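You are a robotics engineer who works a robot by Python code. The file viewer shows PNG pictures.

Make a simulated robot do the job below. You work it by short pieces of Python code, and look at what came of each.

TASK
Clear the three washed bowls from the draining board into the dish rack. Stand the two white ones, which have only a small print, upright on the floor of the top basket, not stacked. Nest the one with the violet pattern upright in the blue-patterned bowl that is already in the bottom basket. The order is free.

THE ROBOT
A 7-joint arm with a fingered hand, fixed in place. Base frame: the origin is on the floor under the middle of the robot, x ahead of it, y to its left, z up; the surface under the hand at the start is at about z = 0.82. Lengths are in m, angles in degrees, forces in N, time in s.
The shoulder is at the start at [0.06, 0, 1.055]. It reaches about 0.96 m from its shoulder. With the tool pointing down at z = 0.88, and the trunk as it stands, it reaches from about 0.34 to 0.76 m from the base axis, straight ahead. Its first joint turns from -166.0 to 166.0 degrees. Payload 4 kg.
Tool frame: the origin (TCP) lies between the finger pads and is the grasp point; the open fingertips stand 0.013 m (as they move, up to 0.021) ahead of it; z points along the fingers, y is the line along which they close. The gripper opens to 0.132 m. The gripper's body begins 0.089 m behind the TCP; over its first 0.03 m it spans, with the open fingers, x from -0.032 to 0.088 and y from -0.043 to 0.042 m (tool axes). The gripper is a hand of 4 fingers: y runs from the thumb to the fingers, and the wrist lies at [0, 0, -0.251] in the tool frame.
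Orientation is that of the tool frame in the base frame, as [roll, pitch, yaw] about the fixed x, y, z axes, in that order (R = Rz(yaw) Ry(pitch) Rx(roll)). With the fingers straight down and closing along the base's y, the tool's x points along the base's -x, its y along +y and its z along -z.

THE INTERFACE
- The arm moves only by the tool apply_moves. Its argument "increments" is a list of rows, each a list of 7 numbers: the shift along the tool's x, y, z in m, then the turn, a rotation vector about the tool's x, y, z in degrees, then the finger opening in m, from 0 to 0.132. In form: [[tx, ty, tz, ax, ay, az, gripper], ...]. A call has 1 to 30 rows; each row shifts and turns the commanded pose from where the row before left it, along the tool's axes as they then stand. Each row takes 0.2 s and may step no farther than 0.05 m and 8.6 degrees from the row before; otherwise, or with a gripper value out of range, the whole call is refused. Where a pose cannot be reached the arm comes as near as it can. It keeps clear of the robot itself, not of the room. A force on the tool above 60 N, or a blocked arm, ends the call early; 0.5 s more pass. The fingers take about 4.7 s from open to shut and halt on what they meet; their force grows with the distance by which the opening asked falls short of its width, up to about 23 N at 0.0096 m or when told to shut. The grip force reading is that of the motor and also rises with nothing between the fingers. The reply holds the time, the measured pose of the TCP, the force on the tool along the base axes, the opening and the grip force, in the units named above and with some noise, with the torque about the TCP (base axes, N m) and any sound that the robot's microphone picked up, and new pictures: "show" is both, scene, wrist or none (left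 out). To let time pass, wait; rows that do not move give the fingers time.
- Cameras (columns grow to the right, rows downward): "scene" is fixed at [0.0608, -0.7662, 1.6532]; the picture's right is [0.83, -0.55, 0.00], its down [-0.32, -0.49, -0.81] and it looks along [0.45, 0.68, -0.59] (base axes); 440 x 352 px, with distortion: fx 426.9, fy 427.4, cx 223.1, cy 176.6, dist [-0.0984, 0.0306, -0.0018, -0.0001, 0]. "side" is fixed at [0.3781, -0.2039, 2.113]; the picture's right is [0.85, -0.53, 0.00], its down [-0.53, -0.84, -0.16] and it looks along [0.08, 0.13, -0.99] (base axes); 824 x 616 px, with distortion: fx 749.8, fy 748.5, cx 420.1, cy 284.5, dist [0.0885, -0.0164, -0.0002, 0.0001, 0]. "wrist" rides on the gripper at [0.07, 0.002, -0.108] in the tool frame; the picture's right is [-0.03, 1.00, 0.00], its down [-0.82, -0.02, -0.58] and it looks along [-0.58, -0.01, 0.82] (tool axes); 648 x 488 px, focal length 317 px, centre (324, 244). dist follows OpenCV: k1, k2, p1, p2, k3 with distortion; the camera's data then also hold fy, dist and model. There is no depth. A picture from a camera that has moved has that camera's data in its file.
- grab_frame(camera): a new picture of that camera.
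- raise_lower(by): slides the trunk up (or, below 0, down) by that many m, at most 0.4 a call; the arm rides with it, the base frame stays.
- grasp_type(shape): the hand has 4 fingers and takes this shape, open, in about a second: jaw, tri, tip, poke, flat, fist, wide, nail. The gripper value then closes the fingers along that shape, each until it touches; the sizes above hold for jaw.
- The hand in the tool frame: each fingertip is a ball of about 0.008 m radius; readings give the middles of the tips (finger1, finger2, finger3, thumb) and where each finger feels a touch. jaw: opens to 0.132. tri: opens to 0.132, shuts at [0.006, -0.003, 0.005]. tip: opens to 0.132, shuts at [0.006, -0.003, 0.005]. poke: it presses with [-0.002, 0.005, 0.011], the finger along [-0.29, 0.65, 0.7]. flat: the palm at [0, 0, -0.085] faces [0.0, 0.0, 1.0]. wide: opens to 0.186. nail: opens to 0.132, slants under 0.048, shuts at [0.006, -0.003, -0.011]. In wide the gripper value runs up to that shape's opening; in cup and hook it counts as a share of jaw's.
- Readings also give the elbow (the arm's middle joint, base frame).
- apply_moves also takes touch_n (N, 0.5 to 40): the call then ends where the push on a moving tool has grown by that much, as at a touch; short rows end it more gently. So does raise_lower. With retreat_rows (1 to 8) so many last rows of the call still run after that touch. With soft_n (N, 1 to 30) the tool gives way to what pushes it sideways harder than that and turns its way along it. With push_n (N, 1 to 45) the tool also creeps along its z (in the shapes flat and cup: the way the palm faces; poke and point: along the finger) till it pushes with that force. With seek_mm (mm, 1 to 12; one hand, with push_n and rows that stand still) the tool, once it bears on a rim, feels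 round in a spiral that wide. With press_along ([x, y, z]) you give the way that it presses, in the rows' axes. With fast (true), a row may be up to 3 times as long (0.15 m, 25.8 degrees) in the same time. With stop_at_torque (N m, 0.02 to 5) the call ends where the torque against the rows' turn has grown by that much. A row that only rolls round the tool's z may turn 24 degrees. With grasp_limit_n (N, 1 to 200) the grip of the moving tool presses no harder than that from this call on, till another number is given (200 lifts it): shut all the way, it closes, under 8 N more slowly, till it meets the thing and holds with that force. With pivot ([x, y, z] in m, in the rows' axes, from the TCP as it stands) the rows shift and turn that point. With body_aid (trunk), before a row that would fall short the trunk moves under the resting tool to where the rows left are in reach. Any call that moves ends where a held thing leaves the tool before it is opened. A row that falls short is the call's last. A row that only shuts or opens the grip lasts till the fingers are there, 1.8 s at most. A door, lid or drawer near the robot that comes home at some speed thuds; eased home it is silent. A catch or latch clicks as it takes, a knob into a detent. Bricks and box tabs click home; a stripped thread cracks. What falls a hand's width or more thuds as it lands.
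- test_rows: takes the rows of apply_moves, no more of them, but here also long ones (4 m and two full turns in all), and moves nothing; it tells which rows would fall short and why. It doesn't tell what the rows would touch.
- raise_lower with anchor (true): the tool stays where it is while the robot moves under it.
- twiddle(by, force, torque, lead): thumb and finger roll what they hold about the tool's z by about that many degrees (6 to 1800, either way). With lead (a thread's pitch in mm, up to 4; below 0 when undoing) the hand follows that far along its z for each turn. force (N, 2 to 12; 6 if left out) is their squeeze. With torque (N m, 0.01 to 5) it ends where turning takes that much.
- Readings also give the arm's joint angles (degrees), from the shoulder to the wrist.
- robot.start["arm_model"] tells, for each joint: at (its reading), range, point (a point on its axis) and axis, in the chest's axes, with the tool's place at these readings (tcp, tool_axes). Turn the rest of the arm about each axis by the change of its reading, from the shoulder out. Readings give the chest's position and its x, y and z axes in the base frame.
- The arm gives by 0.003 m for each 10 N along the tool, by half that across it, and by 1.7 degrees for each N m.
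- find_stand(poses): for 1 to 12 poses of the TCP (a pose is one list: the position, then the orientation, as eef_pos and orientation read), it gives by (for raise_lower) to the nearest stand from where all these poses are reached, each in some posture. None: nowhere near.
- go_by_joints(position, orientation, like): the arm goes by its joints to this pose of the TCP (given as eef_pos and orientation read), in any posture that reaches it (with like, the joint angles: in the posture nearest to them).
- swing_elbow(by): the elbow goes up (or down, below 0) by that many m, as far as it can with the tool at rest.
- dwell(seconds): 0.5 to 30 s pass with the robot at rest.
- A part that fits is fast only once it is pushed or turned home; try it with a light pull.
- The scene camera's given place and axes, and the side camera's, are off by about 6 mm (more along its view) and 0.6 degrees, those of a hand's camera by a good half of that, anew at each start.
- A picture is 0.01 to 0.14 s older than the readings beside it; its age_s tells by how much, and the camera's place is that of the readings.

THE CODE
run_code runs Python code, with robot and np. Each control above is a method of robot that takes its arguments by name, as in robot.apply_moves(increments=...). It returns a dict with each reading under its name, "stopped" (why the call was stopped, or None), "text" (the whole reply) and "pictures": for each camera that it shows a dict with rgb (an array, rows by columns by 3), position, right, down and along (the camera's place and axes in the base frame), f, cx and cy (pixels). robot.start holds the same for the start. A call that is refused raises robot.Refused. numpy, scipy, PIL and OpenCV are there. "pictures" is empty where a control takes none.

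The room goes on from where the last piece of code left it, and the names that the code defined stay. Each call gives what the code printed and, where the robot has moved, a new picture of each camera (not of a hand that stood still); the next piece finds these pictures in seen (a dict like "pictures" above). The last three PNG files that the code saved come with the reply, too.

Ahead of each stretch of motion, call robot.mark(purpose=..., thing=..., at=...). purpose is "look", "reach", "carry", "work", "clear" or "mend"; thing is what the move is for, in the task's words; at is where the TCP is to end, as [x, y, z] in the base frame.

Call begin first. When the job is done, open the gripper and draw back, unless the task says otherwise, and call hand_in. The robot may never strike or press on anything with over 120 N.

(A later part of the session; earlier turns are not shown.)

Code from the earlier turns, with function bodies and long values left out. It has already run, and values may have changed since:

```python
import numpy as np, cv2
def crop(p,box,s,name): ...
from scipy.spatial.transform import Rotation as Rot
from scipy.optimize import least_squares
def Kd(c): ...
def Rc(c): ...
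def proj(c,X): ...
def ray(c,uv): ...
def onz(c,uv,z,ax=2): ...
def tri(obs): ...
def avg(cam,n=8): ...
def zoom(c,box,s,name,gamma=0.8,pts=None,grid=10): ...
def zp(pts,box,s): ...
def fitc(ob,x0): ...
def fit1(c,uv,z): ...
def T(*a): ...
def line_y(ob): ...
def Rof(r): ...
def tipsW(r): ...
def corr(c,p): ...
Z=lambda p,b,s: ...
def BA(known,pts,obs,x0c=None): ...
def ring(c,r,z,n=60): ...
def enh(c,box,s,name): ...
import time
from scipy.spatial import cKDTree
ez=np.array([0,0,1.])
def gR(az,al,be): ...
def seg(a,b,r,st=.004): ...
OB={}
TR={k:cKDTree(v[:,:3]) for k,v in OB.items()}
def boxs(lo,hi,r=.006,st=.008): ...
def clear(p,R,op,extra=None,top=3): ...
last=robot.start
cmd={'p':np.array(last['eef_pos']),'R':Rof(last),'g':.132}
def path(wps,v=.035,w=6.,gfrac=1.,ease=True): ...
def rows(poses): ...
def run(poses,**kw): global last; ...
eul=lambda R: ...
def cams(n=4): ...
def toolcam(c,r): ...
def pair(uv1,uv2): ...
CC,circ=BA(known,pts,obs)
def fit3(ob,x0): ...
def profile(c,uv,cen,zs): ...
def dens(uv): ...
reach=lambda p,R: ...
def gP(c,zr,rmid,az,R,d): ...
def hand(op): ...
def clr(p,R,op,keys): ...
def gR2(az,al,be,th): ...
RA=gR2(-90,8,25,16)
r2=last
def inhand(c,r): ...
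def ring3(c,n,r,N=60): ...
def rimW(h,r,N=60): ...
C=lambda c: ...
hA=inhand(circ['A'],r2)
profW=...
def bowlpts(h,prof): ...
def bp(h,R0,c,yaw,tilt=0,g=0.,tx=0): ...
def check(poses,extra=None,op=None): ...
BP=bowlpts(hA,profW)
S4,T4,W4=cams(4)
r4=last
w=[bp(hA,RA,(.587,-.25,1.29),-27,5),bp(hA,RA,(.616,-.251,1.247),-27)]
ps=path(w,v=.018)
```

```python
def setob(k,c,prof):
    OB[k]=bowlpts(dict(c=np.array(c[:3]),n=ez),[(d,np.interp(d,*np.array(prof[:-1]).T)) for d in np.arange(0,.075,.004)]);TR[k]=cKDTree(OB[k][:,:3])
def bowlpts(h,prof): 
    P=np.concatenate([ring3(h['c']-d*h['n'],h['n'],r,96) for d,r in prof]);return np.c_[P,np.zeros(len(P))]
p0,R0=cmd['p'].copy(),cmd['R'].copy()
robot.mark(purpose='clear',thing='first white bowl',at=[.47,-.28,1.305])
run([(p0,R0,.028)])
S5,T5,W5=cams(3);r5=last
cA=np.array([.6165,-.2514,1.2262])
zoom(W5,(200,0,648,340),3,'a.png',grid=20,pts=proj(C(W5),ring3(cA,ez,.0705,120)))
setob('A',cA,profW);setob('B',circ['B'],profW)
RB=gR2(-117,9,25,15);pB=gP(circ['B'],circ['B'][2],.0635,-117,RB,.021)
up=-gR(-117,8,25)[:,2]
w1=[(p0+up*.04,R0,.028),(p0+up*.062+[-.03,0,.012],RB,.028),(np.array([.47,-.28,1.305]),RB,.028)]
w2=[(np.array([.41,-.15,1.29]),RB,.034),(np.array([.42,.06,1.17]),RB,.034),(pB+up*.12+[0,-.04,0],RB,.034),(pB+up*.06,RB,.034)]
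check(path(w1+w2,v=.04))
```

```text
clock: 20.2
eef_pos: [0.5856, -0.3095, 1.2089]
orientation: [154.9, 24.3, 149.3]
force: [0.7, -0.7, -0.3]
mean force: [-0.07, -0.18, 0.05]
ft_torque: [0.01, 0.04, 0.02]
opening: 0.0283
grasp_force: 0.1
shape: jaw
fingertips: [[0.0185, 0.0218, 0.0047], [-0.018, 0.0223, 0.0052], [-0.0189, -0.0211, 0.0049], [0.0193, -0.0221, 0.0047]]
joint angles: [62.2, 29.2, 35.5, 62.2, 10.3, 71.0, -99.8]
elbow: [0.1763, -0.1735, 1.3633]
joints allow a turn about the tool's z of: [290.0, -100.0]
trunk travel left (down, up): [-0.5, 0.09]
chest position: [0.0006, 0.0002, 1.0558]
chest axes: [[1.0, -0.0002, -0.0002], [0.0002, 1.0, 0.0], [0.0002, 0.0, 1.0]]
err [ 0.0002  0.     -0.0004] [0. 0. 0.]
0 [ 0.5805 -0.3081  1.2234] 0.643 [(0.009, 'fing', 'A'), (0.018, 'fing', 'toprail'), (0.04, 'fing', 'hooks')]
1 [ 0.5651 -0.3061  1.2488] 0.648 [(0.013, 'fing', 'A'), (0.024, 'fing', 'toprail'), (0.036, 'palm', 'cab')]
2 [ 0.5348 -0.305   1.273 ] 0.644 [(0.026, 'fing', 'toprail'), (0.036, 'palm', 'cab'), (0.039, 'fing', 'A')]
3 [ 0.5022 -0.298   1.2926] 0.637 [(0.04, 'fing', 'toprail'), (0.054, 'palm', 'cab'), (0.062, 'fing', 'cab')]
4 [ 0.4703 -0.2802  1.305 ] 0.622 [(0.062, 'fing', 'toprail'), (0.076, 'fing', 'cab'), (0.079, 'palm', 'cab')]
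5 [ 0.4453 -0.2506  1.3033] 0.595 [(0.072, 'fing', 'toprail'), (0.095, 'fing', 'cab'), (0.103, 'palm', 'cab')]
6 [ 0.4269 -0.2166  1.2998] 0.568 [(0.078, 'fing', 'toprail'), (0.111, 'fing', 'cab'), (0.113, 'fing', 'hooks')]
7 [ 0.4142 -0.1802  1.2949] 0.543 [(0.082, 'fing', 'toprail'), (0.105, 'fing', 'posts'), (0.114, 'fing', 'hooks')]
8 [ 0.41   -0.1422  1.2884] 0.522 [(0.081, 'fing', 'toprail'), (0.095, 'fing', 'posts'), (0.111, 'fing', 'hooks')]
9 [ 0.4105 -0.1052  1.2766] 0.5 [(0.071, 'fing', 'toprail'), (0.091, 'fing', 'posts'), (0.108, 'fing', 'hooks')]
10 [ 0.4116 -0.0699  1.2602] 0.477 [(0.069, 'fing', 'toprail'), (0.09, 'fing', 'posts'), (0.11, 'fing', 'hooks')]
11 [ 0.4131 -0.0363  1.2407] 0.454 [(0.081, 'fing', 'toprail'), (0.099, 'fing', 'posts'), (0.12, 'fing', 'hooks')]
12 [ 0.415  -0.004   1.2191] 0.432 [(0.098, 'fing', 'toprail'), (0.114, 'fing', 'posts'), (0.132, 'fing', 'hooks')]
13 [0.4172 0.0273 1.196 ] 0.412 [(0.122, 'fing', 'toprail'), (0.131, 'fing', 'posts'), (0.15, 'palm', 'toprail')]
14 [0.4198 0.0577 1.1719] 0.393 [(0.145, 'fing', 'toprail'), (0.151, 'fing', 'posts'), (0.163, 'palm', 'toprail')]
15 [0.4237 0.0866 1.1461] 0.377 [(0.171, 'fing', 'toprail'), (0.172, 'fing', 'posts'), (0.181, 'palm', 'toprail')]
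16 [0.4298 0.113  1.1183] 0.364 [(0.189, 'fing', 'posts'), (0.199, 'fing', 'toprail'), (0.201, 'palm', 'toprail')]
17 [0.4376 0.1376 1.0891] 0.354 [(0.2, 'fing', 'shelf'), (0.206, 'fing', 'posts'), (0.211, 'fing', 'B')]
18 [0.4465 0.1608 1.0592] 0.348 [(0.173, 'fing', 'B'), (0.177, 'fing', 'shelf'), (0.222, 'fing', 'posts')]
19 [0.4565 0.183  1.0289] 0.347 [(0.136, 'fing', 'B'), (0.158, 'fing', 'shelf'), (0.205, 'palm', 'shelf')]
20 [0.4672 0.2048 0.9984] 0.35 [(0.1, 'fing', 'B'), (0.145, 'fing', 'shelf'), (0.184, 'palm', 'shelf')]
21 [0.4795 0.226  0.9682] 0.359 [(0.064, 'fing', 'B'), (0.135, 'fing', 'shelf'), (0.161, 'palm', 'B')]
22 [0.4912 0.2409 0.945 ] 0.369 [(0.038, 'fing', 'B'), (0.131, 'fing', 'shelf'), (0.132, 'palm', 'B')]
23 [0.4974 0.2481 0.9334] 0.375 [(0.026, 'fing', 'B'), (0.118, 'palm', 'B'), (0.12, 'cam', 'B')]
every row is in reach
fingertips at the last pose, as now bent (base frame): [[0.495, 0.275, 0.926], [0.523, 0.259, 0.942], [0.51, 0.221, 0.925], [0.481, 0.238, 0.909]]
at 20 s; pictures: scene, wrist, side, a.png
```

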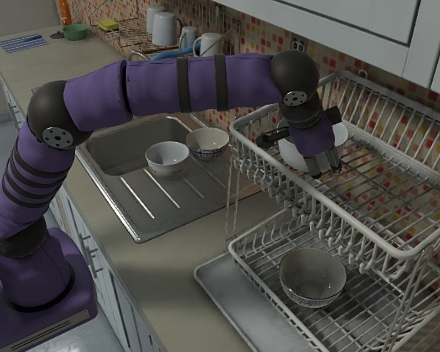

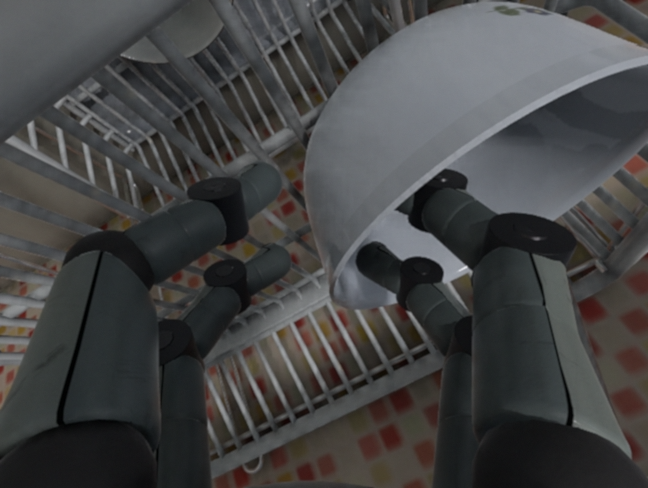

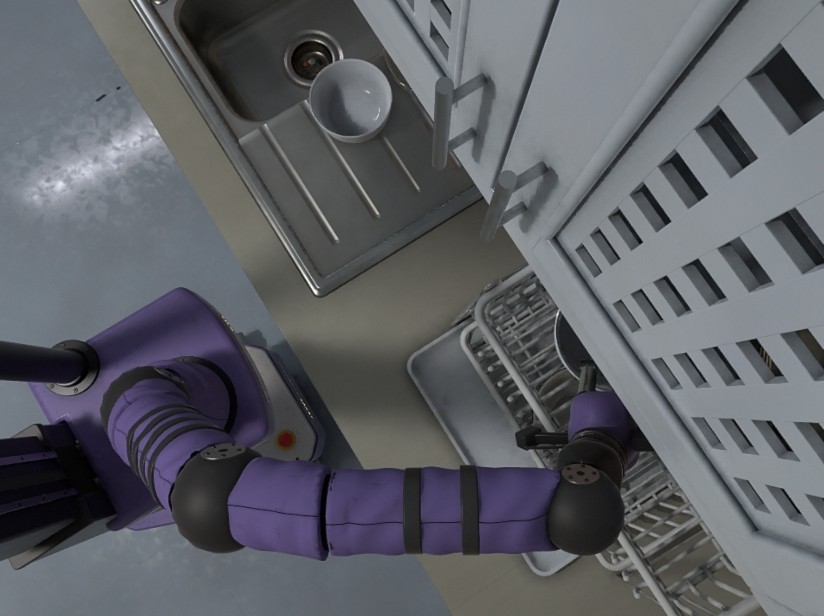

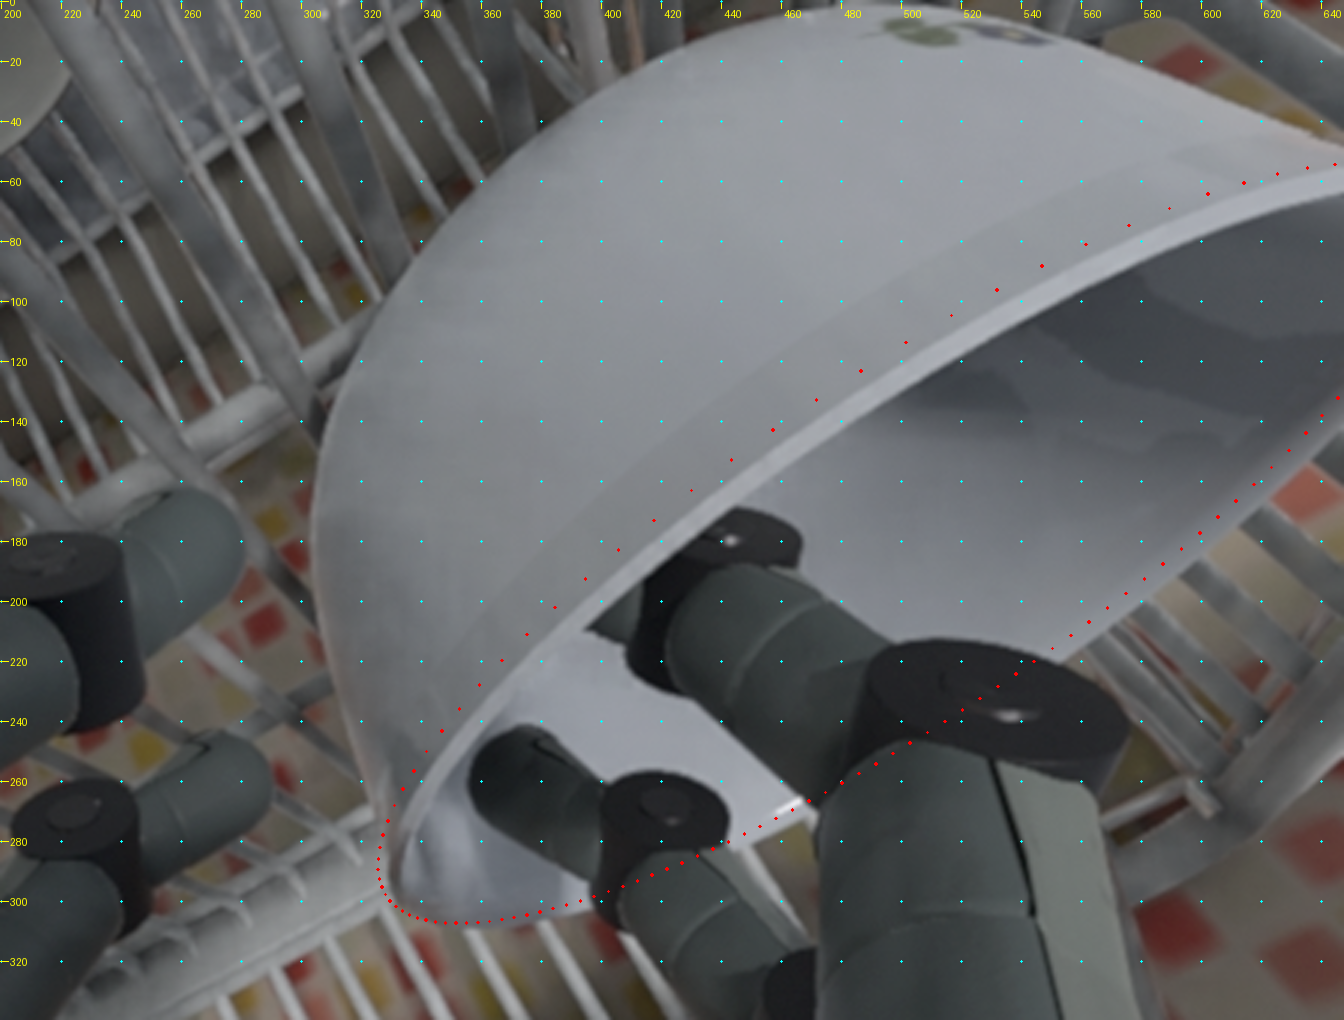

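```python
run(path(w1,v=.024))
robot.mark(purpose='reach',thing='second white bowl',at=list(map(float,pB)))
w2=[(np.array([.42,-.15,1.29]),RB,.034),(np.array([.435,.06,1.17]),RB,.034),(pB+up*.12+[.005,-.04,0],RB,.034),(pB+up*.06,RB,.034)]
run(path(w2,v=.042))
S6,T6,W6=cams(4);r6=last
zoom(W6,(280,0,648,340),4,'a.png',grid=20,pts=proj(C(W6),np.r_[ring3(circ['B'][:3],ez,circ['B'][3],90),ring3(circ['V'][:3],ez,circ['V'][3],90)]))
zoom(S6,(220,55,440,280),5,'b.png',pts=proj(C(S6),ring3(cA,ez,.0705)))
```

```text
clock: 22.5
eef_pos: [0.4696, -0.2795, 1.3043]
orientation: [155.6, 25.1, 148.7]
force: [0.2, -0.3, 0.5]
ft_torque: [-0.01, -0.01, -0.01]
opening: 0.0286
grasp_force: 0.1
shape: jaw
fingertips: [[0.0185, 0.0218, 0.0047], [-0.018, 0.0223, 0.0052], [-0.0179, -0.0225, 0.0057], [0.0193, -0.0221, 0.0047]]
joint angles: [77.2, 11.7, 36.0, 69.2, 22.3, 82.7, -106.4]
elbow: [0.1035, -0.0983, 1.4122]
joints allow a turn about the tool's z of: [280.0, -70.0]
trunk travel left (down, up): [-0.5, 0.09]
chest position: [-0.0, 0.0001, 1.0558]
chest axes: [[1.0, -0.0009, -0.0002], [0.0009, 1.0, 0.0001], [0.0002, -0.0001, 1.0]]
err [-0.0004  0.0005 -0.0007] [-0.6199 -0.1252 -0.3436]
clock: 26.8
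eef_pos: [0.4985, 0.2464, 0.9305]
orientation: [155.6, 25.2, 148.8]
force: [-0.1, -0.3, 0.1]
ft_torque: [-0.01, 0.0, -0.02]
opening: 0.0342
grasp_force: 0.0
shape: jaw
fingertips: [[0.0179, 0.0255, 0.0063], [-0.0177, 0.0245, 0.0047], [-0.0183, -0.0253, 0.0054], [0.0196, -0.0253, 0.0051]]
joint angles: [85.1, -54.8, 96.8, 128.1, 97.5, 42.1, -110.1]
elbow: [0.0704, 0.3071, 1.2645]
joints allow a turn about the tool's z of: [320.0, -60.0]
trunk travel left (down, up): [-0.5, 0.09]
chest position: [0.0004, 0.0003, 1.0562]
chest axes: [[1.0, -0.0001, 0.0], [0.0001, 1.0, -0.0001], [0.0, 0.0001, 1.0]]
err [ 0.0011 -0.0017 -0.0029] [-0.6715 -0.2113 -0.244 ]
at 27 s; pictures: scene, wrist, side, a.png, b.png
```

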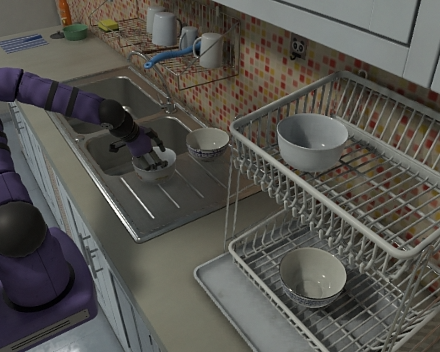

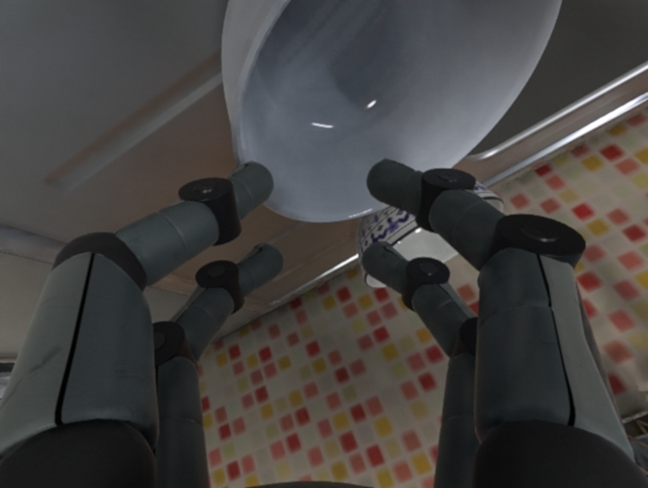

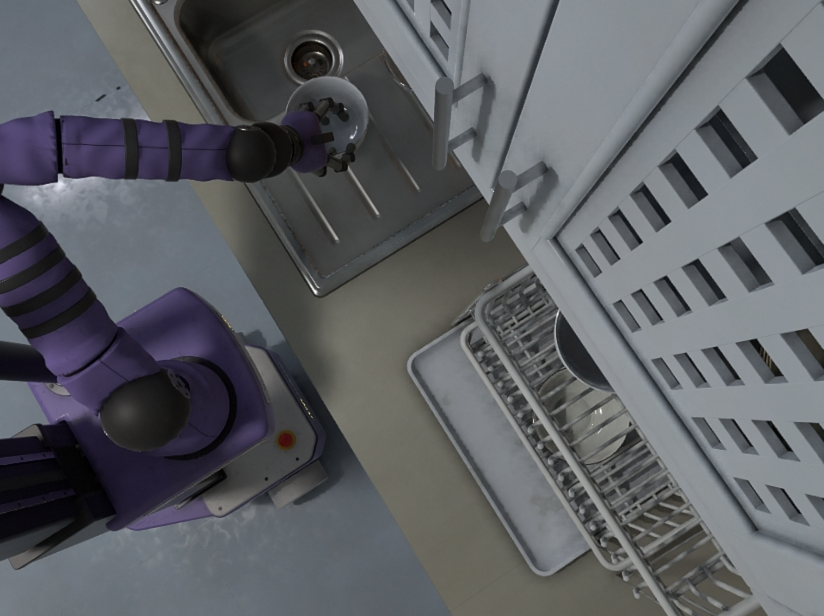

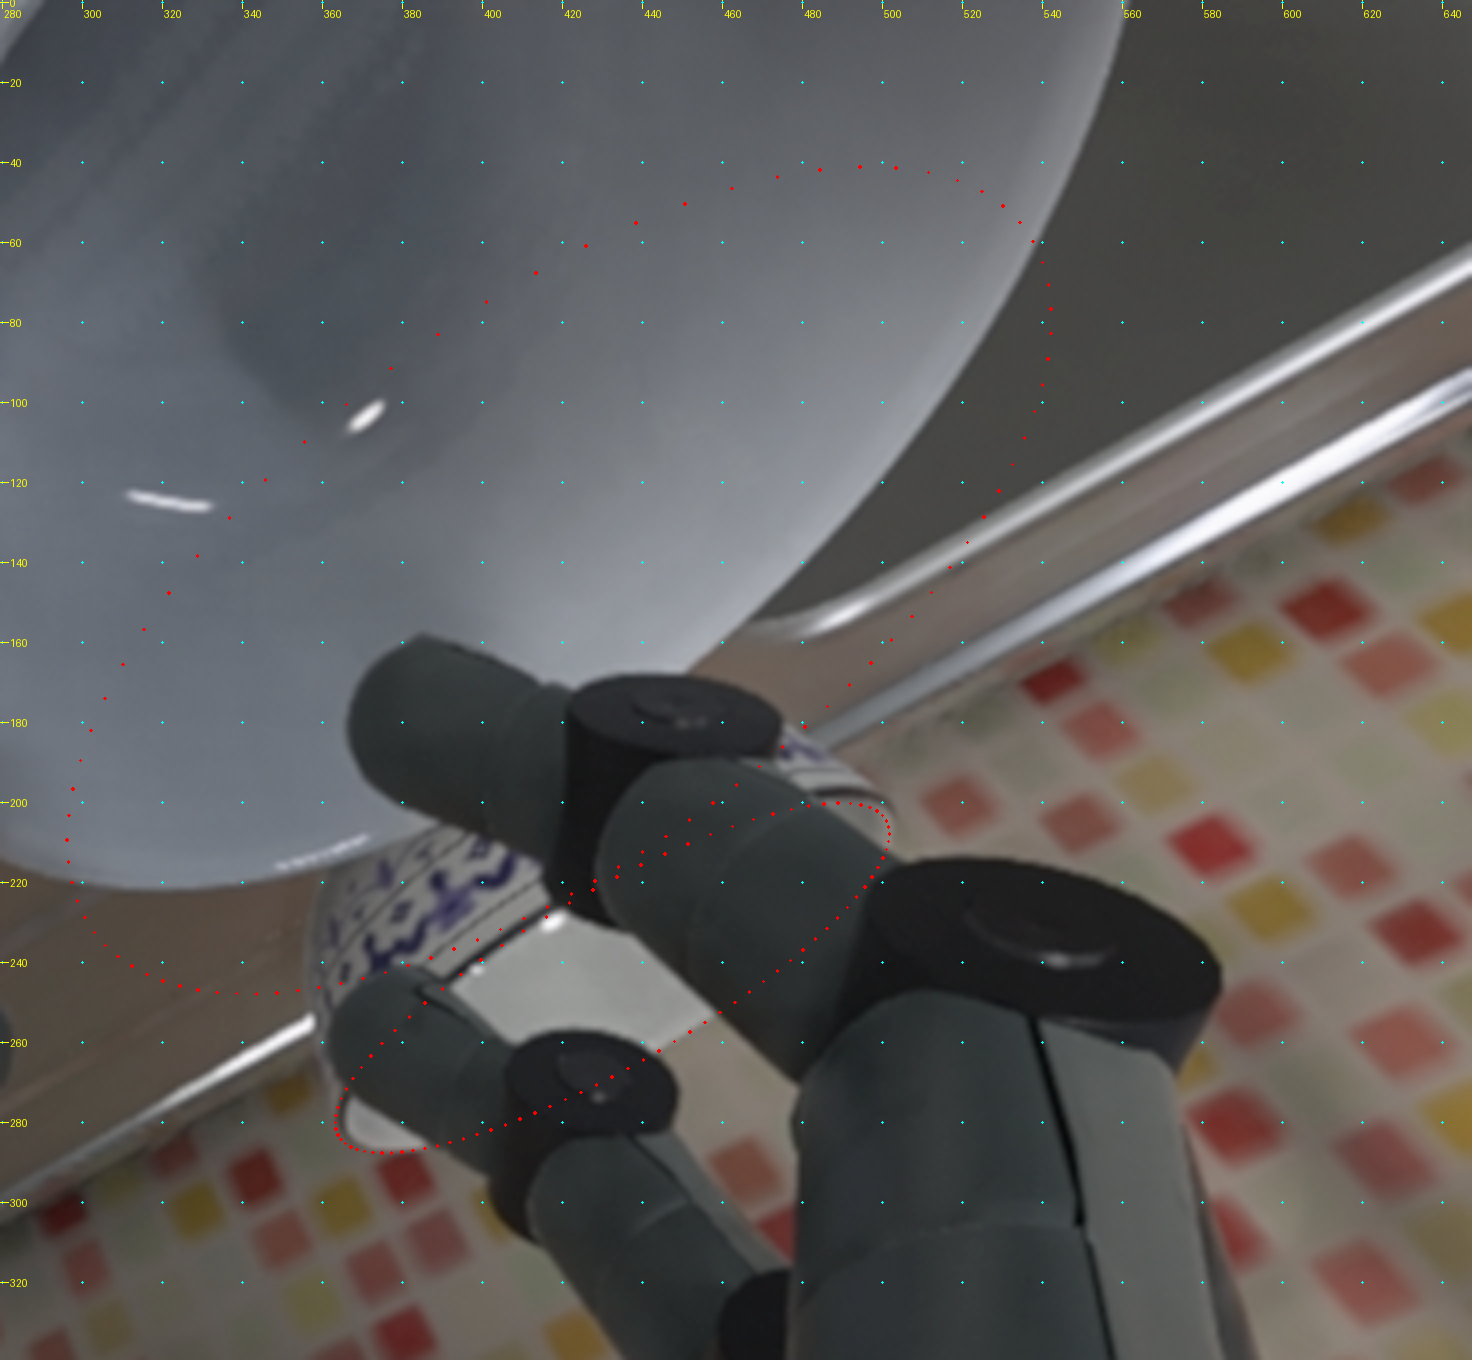

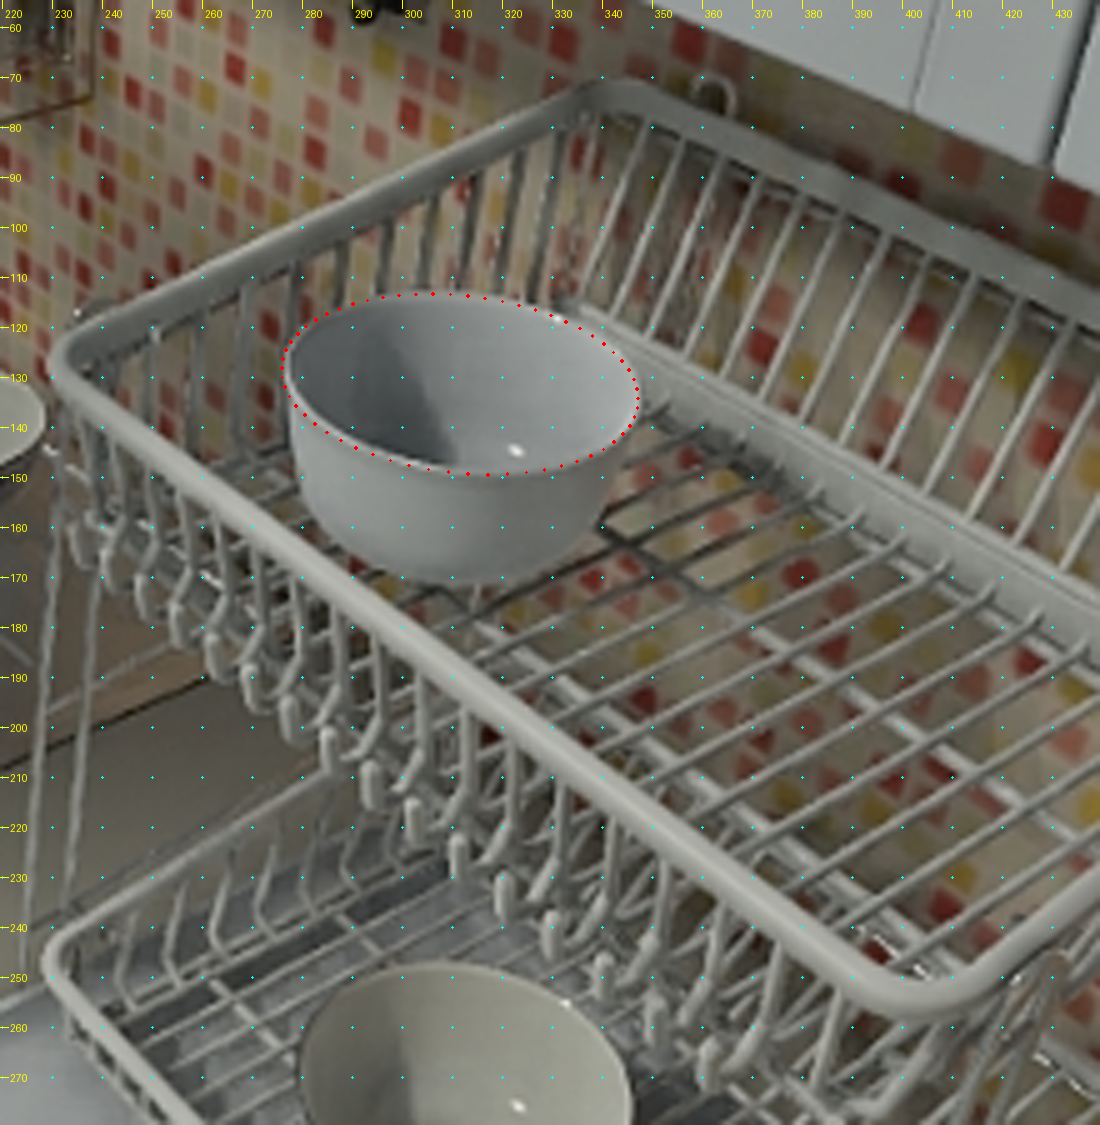

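```python
zoom(W6,(200,0,600,260),3,'a.png',grid=20,gamma=.7)
zoom(T6,(265,50,405,190),8,'b.png',pts=proj(C(T6),ring3(circ['B'][:3],ez,circ['B'][3])))
zoom(S6,(115,115,235,205),10,'c.png',gamma=.65,pts=proj(C(S6),ring3(circ['V'][:3],ez,circ['V'][3])))
```

```text
at 27 s; pictures: a.png, b.png, c.png
```

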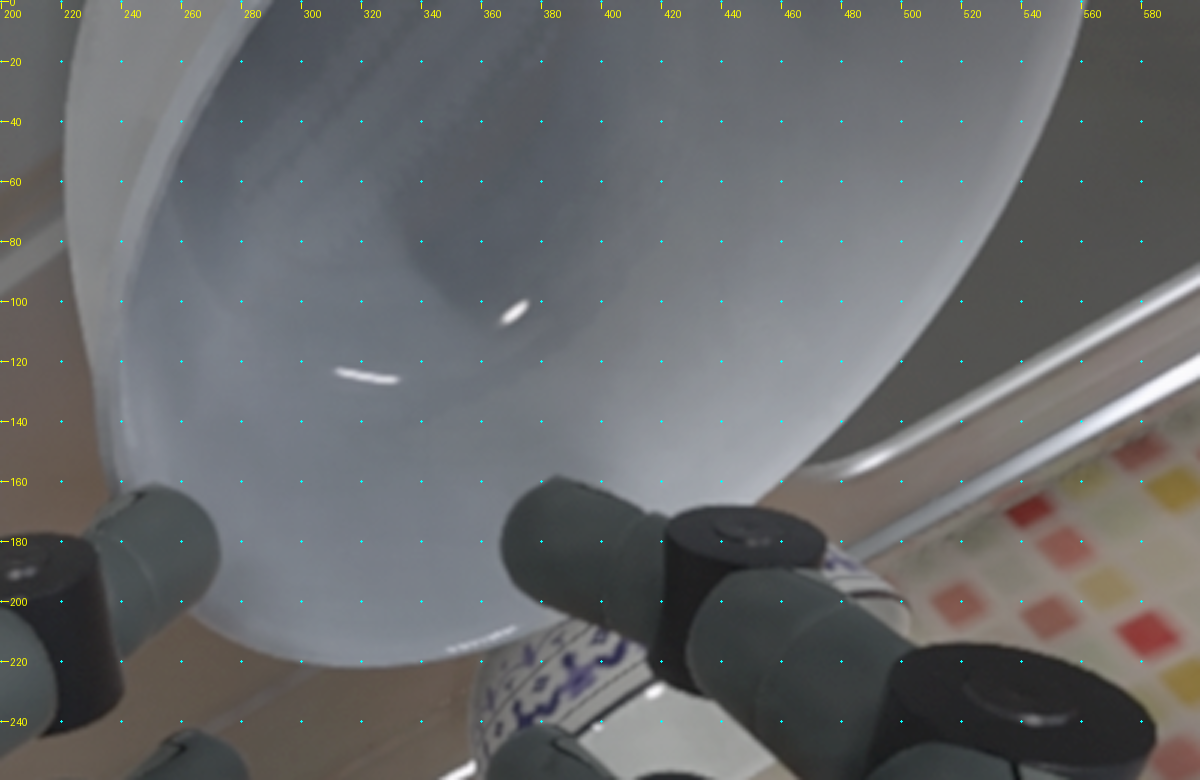

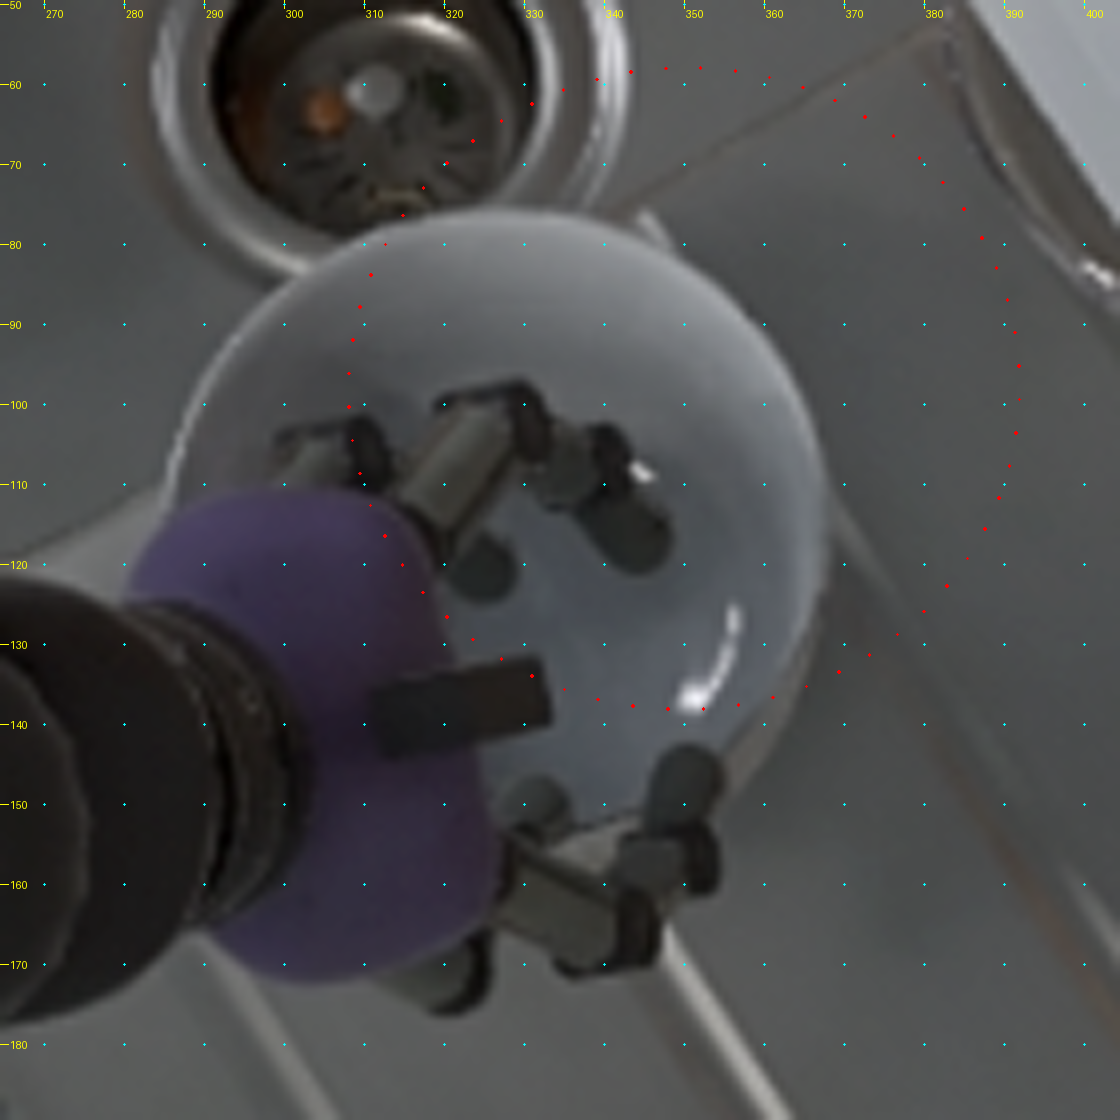

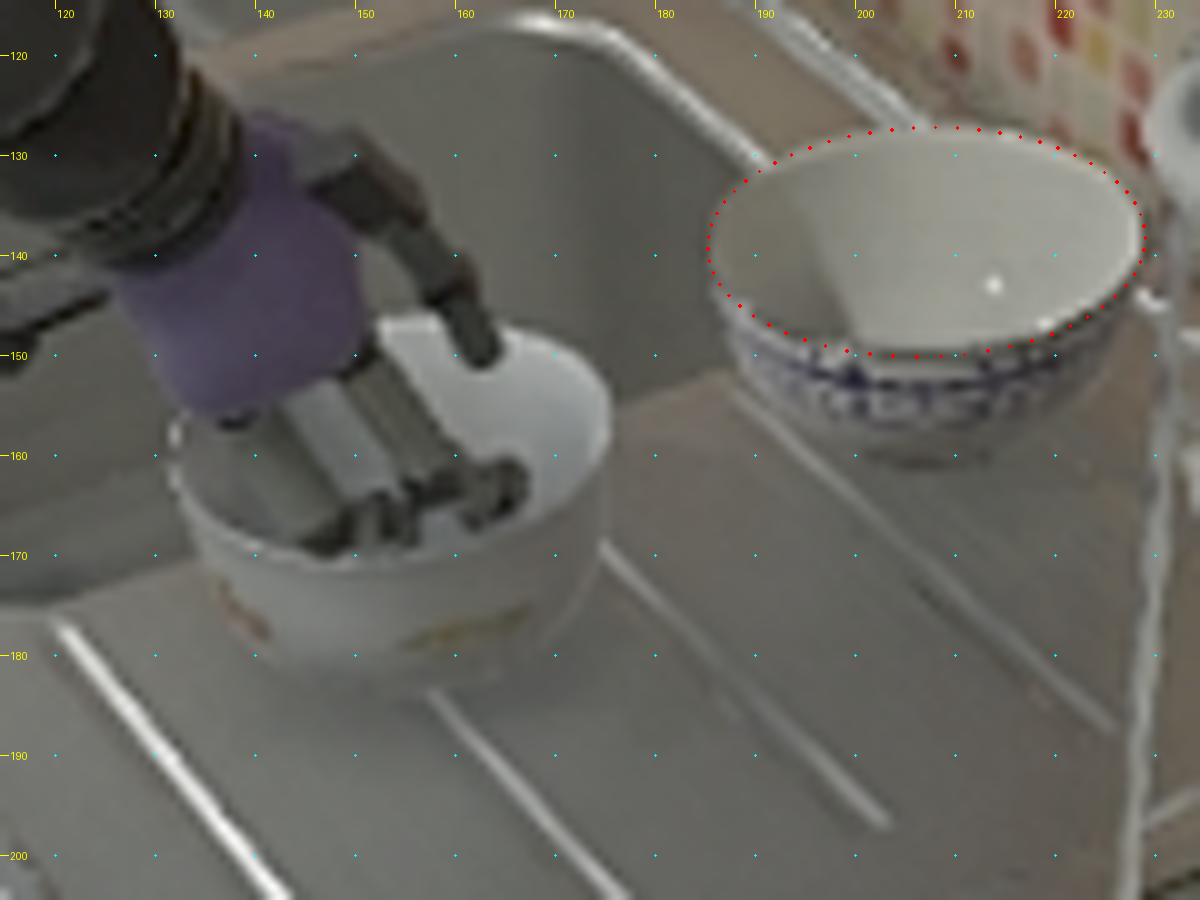

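```python
obB=[(C(W6),zp([(1085,2),(1055,105),(990,235),(900,365),(800,468),(520,640),(440,660),(360,667),(270,655),(200,620),(110,470),(104,350),(125,230),(170,120),(240,5)],(200,0),3)),
(C(T6),zp([(162,500),(190,400),(250,312),(340,245),(430,213),(520,206),(620,225),(710,275),(780,355),(820,450),(828,540),(808,640),(755,730),(590,823)],(265,50),8)),
(C(S6),zp([(168,445),(190,510),(250,550),(340,571),(440,562),(540,520),(595,465),(612,415),(590,365),(530,330),(420,313)],(115,115),10))]
print(fit3(obB,[.5,.3,.8965,.071])); cB,e=fitc(obB,[.5,.3,.8965,.071]);print(cB,e,cB-circ['B'])
for c,uv in obB: print(fit1(c,uv,.8965))
print(profile(C(W6),dens(zp([(100,440),(88,350),(72,250),(64,150),(68,70),(82,2)],(200,0),3)),cB,cB[2]-np.arange(0,.06,.008)))
T6b=avg('side',2);print(np.abs(T6b['rgb'].astype(float)-T6['rgb'])[60:170,270:390].mean())
```

```text
(array([ 0.5062,  0.2974,  0.8948,  0.0703, -0.0111, -0.0019]), np.float64(0.3099786321199818))
[0.5057 0.2973 0.895  0.0709] 0.0010131936936850889 [-0.0492 -0.0034 -0.0014 -0.0005]
(array([0.5045, 0.2968, 0.0694]), np.float64(0.00035515916265550215))
(array([0.5055, 0.2965, 0.0706]), np.float64(0.000510114270280231))
(array([0.5043, 0.2959, 0.0717]), np.float64(0.001319614788650993))
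[(np.float64(0.0), 0.0704), (np.float64(0.008), 0.069), (np.float64(0.016), 0.0678), (np.float64(0.024), 0.0666), (np.float64(0.032), 0.0655), (np.float64(0.04), 0.0642), (np.float64(0.048), 0.0626), (np.float64(0.056), 0.0602)]
0.5241414141414141
at 27 s; pictures: none, as the robot has not moved
```

```python
cB=np.array([.506,.2973,.895,.0706]);setob('B',cB,profW);setob('V',circ['V'],[(0,.075),(.025,.065),(.055,.048),(.07,.03),(.075,.03),(.075,0)])
RB=gR2(-117,8.5,25,15.5);pB=gP(cB,cB[2],.0632,-117,RB,.021)
robot.mark(purpose='reach',thing='second white bowl',at=list(map(float,pB)))
ps=path([(pB+[.006,.001,.052],RB,.034),(pB+[0,0,.03],RB,.034),(pB,RB,.028)],v=.014)
check(ps)
run(ps)
S7,T7,W7=cams(2);r7=last
zoom(W7,(200,0,648,340),3,'a.png',grid=20,pts=proj(C(W7),ring3(cB[:3],ez,cB[3],120)))
```

```text
0 [0.4926 0.246  0.9332] 0.37 [(0.009, 'fing', 'B'), (0.097, 'cam', 'B'), (0.101, 'palm', 'B')]
1 [0.4832 0.242  0.9314] 0.36 [(0.009, 'fing', 'B'), (0.102, 'cam', 'B'), (0.104, 'palm', 'B')]
2 [0.4763 0.2404 0.9207] 0.351 [(0.007, 'fing', 'B'), (0.097, 'cam', 'B'), (0.097, 'palm', 'B')]
3 [0.4746 0.2402 0.9073] 0.347 [(0.008, 'fing', 'B'), (0.086, 'palm', 'B'), (0.087, 'cam', 'B')]
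4 [0.4746 0.2402 0.8937] 0.345 [(0.009, 'fing', 'B'), (0.074, 'palm', 'B'), (0.076, 'cam', 'B')]
5 [0.4746 0.2402 0.8833] 0.344 [(0.01, 'fing', 'B'), (0.065, 'palm', 'B'), (0.068, 'cam', 'B')]
6 [0.4746 0.2402 0.8781] 0.343 [(0.009, 'fing', 'B'), (0.061, 'palm', 'B'), (0.064, 'cam', 'B')]
every row is in reach
fingertips at the last pose, as now bent (base frame): [[0.473, 0.27, 0.872], [0.501, 0.253, 0.887], [0.486, 0.21, 0.868], [0.457, 0.227, 0.853]]
clock: 28.5
eef_pos: [0.4767, 0.2384, 0.8745]
orientation: [155.6, 25.1, 149.3]
force: [0.1, 0.1, -0.4]
ft_torque: [0.01, -0.02, 0.03]
opening: 0.0283
grasp_force: 0.1
shape: jaw
fingertips: [[0.0177, 0.0217, 0.0066], [-0.018, 0.0215, 0.005], [-0.0178, -0.0223, 0.0048], [0.0195, -0.0215, 0.006]]
joint angles: [85.6, -60.5, 102.3, 134.1, 113.0, 44.0, -121.2]
elbow: [0.07, 0.3278, 1.2313]
joints allow a turn about the tool's z of: [360.0, -60.0]
trunk travel left (down, up): [-0.5, 0.09]
chest position: [0.0005, 0.0003, 1.0562]
chest axes: [[1.0, -0.0001, -0.0001], [0.0001, 1.0, -0.0001], [0.0001, 0.0001, 1.0]]
err [ 0.0021 -0.0018 -0.0036] [-0.5627 -0.122   0.0475]
at 29 s; pictures: scene, wrist, side, a.png
```

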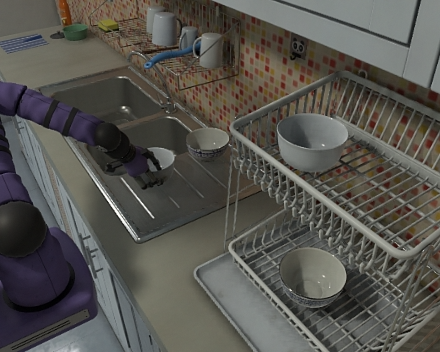

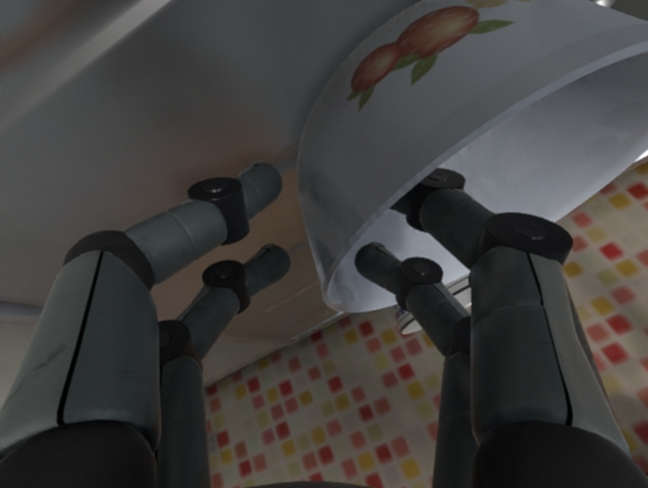

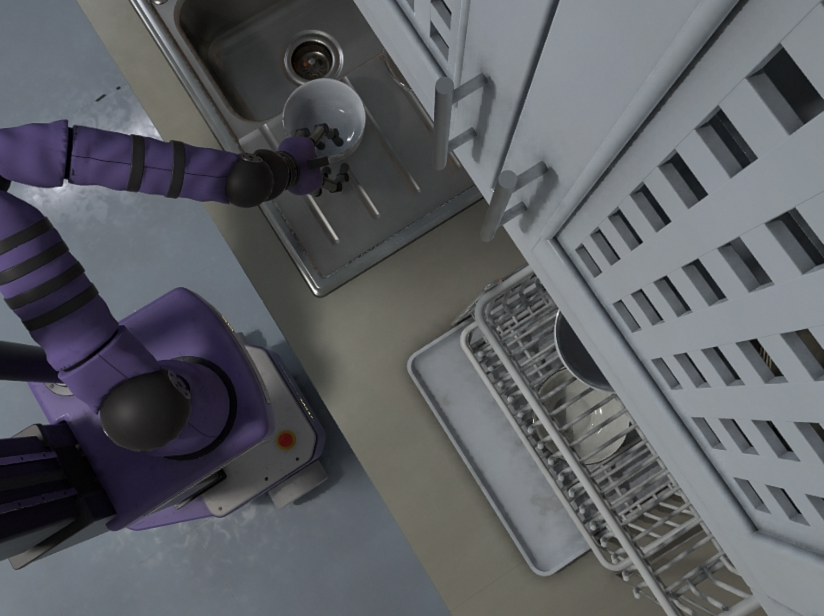

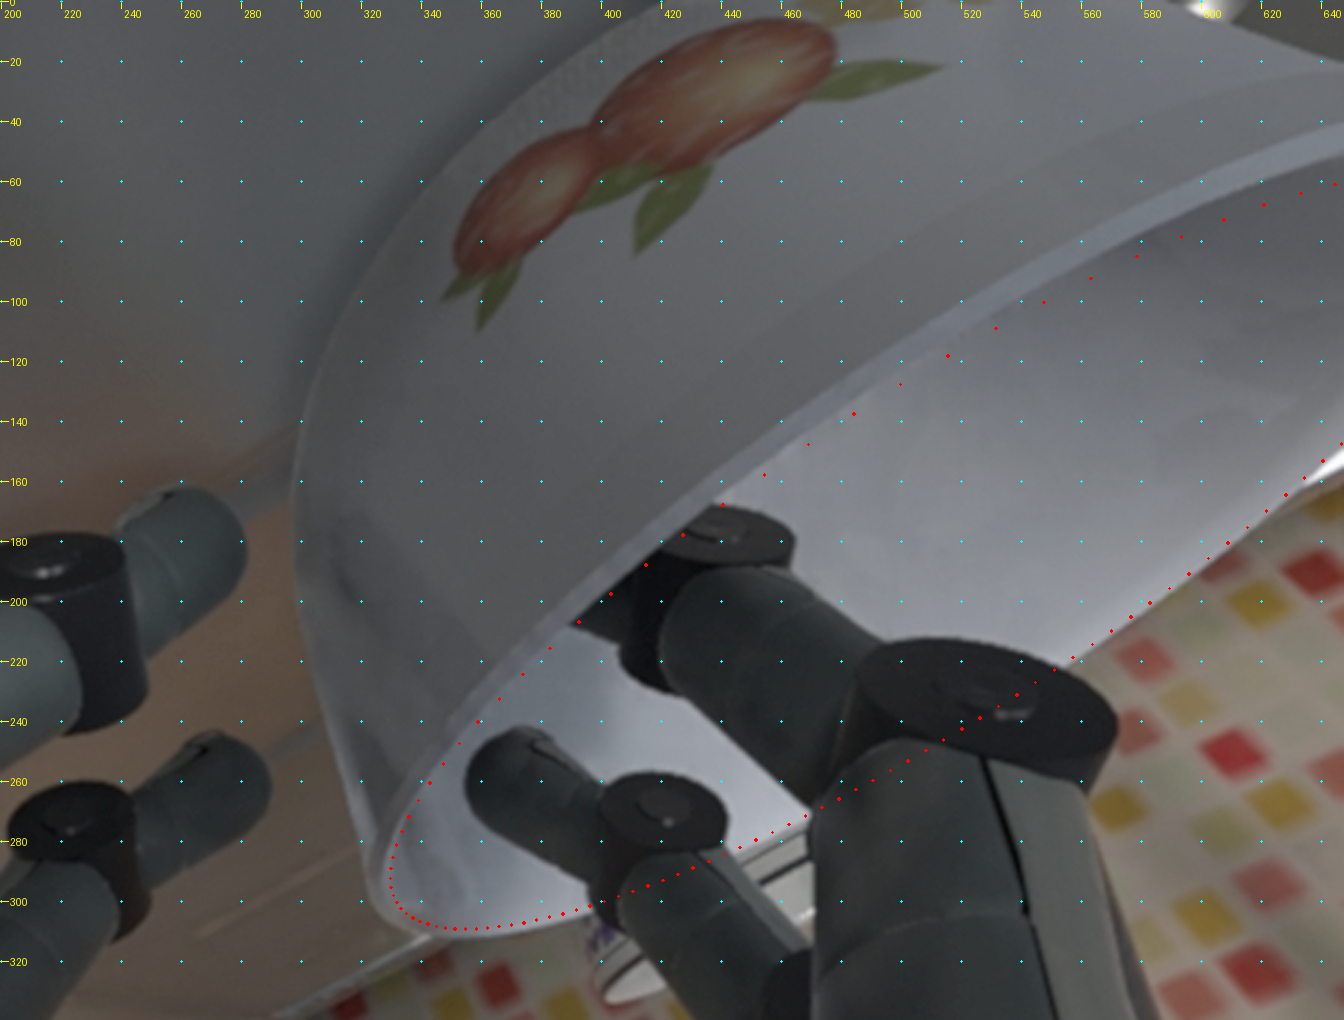

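```python
zoom(T7,(265,50,405,190),7,'b.png',pts=proj(C(T7),ring3(cB[:3],ez,cB[3])))
zoom(S7,(115,115,235,205),8,'c.png',gamma=.65,pts=proj(C(S7),ring3(cB[:3],ez,cB[3])))
uv=zp([(1340,118),(1200,172),(1000,278),(800,415),(620,555),(480,688),(400,790),(368,870),(385,918),(460,938),(580,922),(800,825),(1070,660),(1200,568),(1335,455)],(200,0),3)
print(fit1(C(W7),uv,.895),fitc([(C(W7),uv)],cB))
def fitr(ob,x0,rad,tilt=True):
    def f(p):
        n=np.array([p[3],p[4],1]) if tilt else ez.copy();n/=np.linalg.norm(n);out=[]
        for c,uv in ob:
            P=proj(c,ring3(p[:3],n,rad,720)); d,i=cKDTree(P).query(uv)
            t=P[(i+1)%720]-P[i-1];t/=np.linalg.norm(t,axis=1)[:,None];e=uv-P[i]
            out.append(e[:,0]*t[:,1]-e[:,1]*t[:,0])
        return np.concatenate(out)
    r=least_squares(f,np.r_[x0[:3],0,0],x_scale=[.01]*3+[.1]*2,loss='soft_l1');return r.x,np.std(r.fun)
print(fitr([(C(W7),uv)],cB,.0705))
t0=time.time()
for i in range(3):
    time.sleep(.5); f=robot.grab_frame(camera='wrist'); print(f.get('clock'),np.abs(cv2.GaussianBlur(f['pictures']['wrist']['rgb'].astype(float)-W7['rgb'],(0,0),2))[0:150,300:640].max())
```

```text
(array([0.5058, 0.2963, 0.0746]), np.float64(0.0022469201596185557)) (array([0.3677, 0.256 , 0.9318, 0.    ]), np.float64(0.0))
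(array([ 0.4975,  0.2963,  0.8969, -0.0046,  0.0113]), np.float64(0.7629693233023624))
None 3.9664496926544333
None 12.268598678304665
None 1.6969575109616661
at 29 s; pictures: b.png, c.png
```

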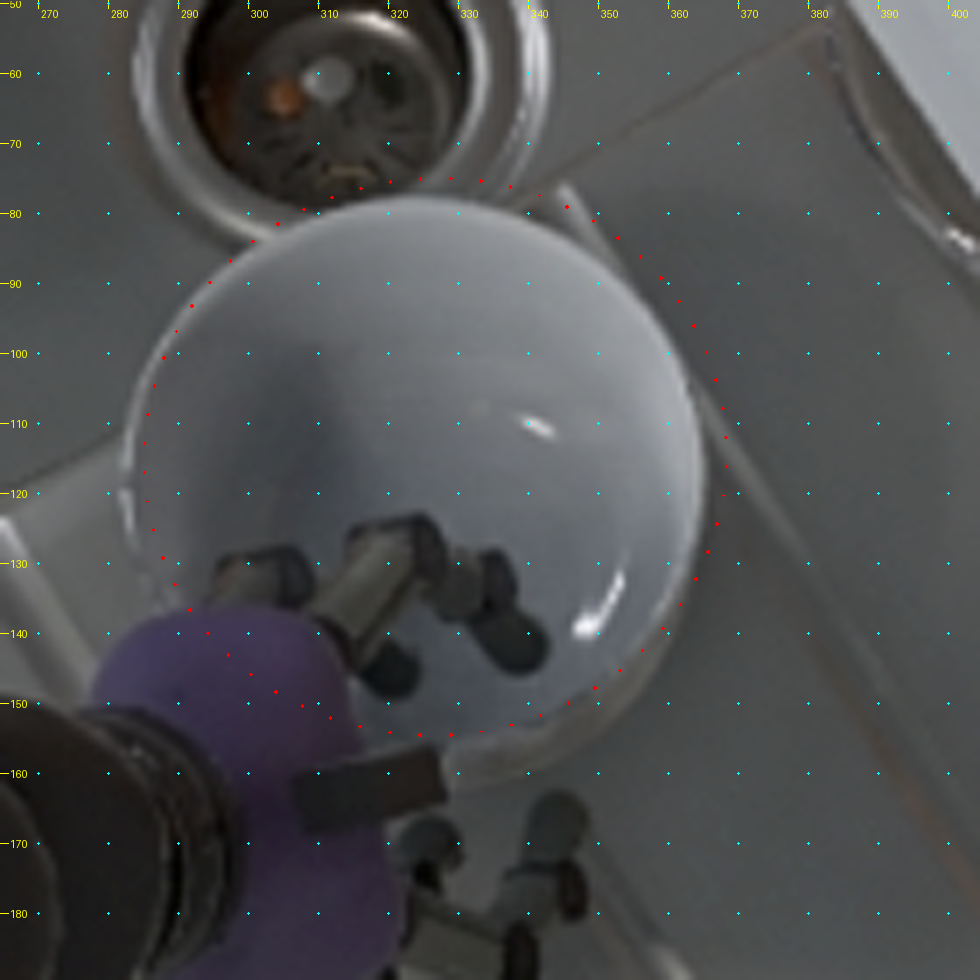

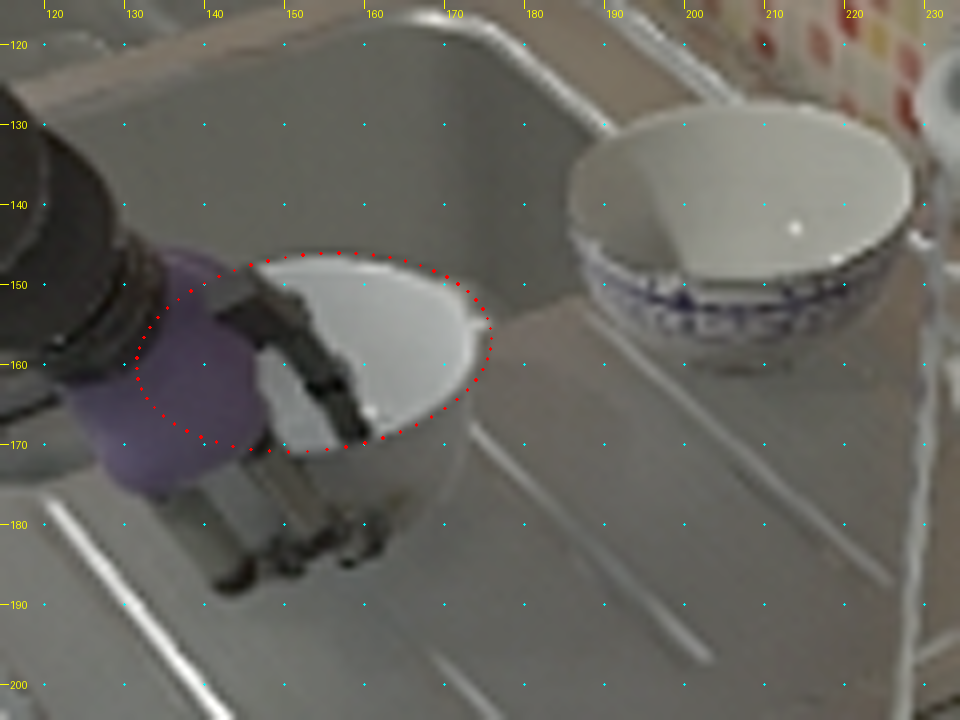

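```python
cB=np.array([.4985,.2967,.896,.0705])
pB=gP(cB,cB[2],.0632,-117,RB,.022)-np.array([.002,-.0018,-.0035])
p0=cmd['p']
run([(p0+(pB-p0)*.5,RB,.022),(pB,RB,.016),(pB,RB,0.),(pB,RB,0.)])
S8,T8,W8=cams(2);r8=last
zoom(W8,(200,0,648,340),3,'a.png',grid=20,pts=proj(C(W8),ring3(cB[:3],ez,cB[3],120)))
```

```text
clock: 30.4
eef_pos: [0.4679, 0.2399, 0.8776]
orientation: [155.8, 25.0, 149.4]
force: [-0.4, -0.9, 0.1]
mean force: [0.08, -0.39, 0.1]
ft_torque: [-0.06, 0.11, 0.03]
opening: 0.0084
grasp_force: 22.7
shape: jaw
fingertips: [[0.0184, 0.0062, 0.0029], [-0.0184, 0.007, 0.0024], [-0.0177, -0.0063, 0.0024], [0.0192, -0.0067, 0.0032]]
touch: [[0.019, 0.002, 0.0008], [-0.0188, 0.0022, 0.0021], [-0.018, -0.0001, 0.0031], [0.0183, -0.0018, 0.0037]]
joint angles: [83.8, -59.8, 101.5, 135.2, 112.1, 43.4, -120.4]
elbow: [0.0628, 0.3231, 1.2362]
joints allow a turn about the tool's z of: [360.0, -60.0]
trunk travel left (down, up): [-0.5, 0.09]
chest position: [0.0006, 0.0003, 1.0562]
chest axes: [[1.0, -0.0001, -0.0002], [0.0001, 1.0, -0.0001], [0.0002, 0.0001, 1.0]]
err [ 0.0028 -0.0015 -0.004 ] [-0.6675  0.0563  0.0638]
at 30 s; pictures: scene, wrist, side, a.png
```

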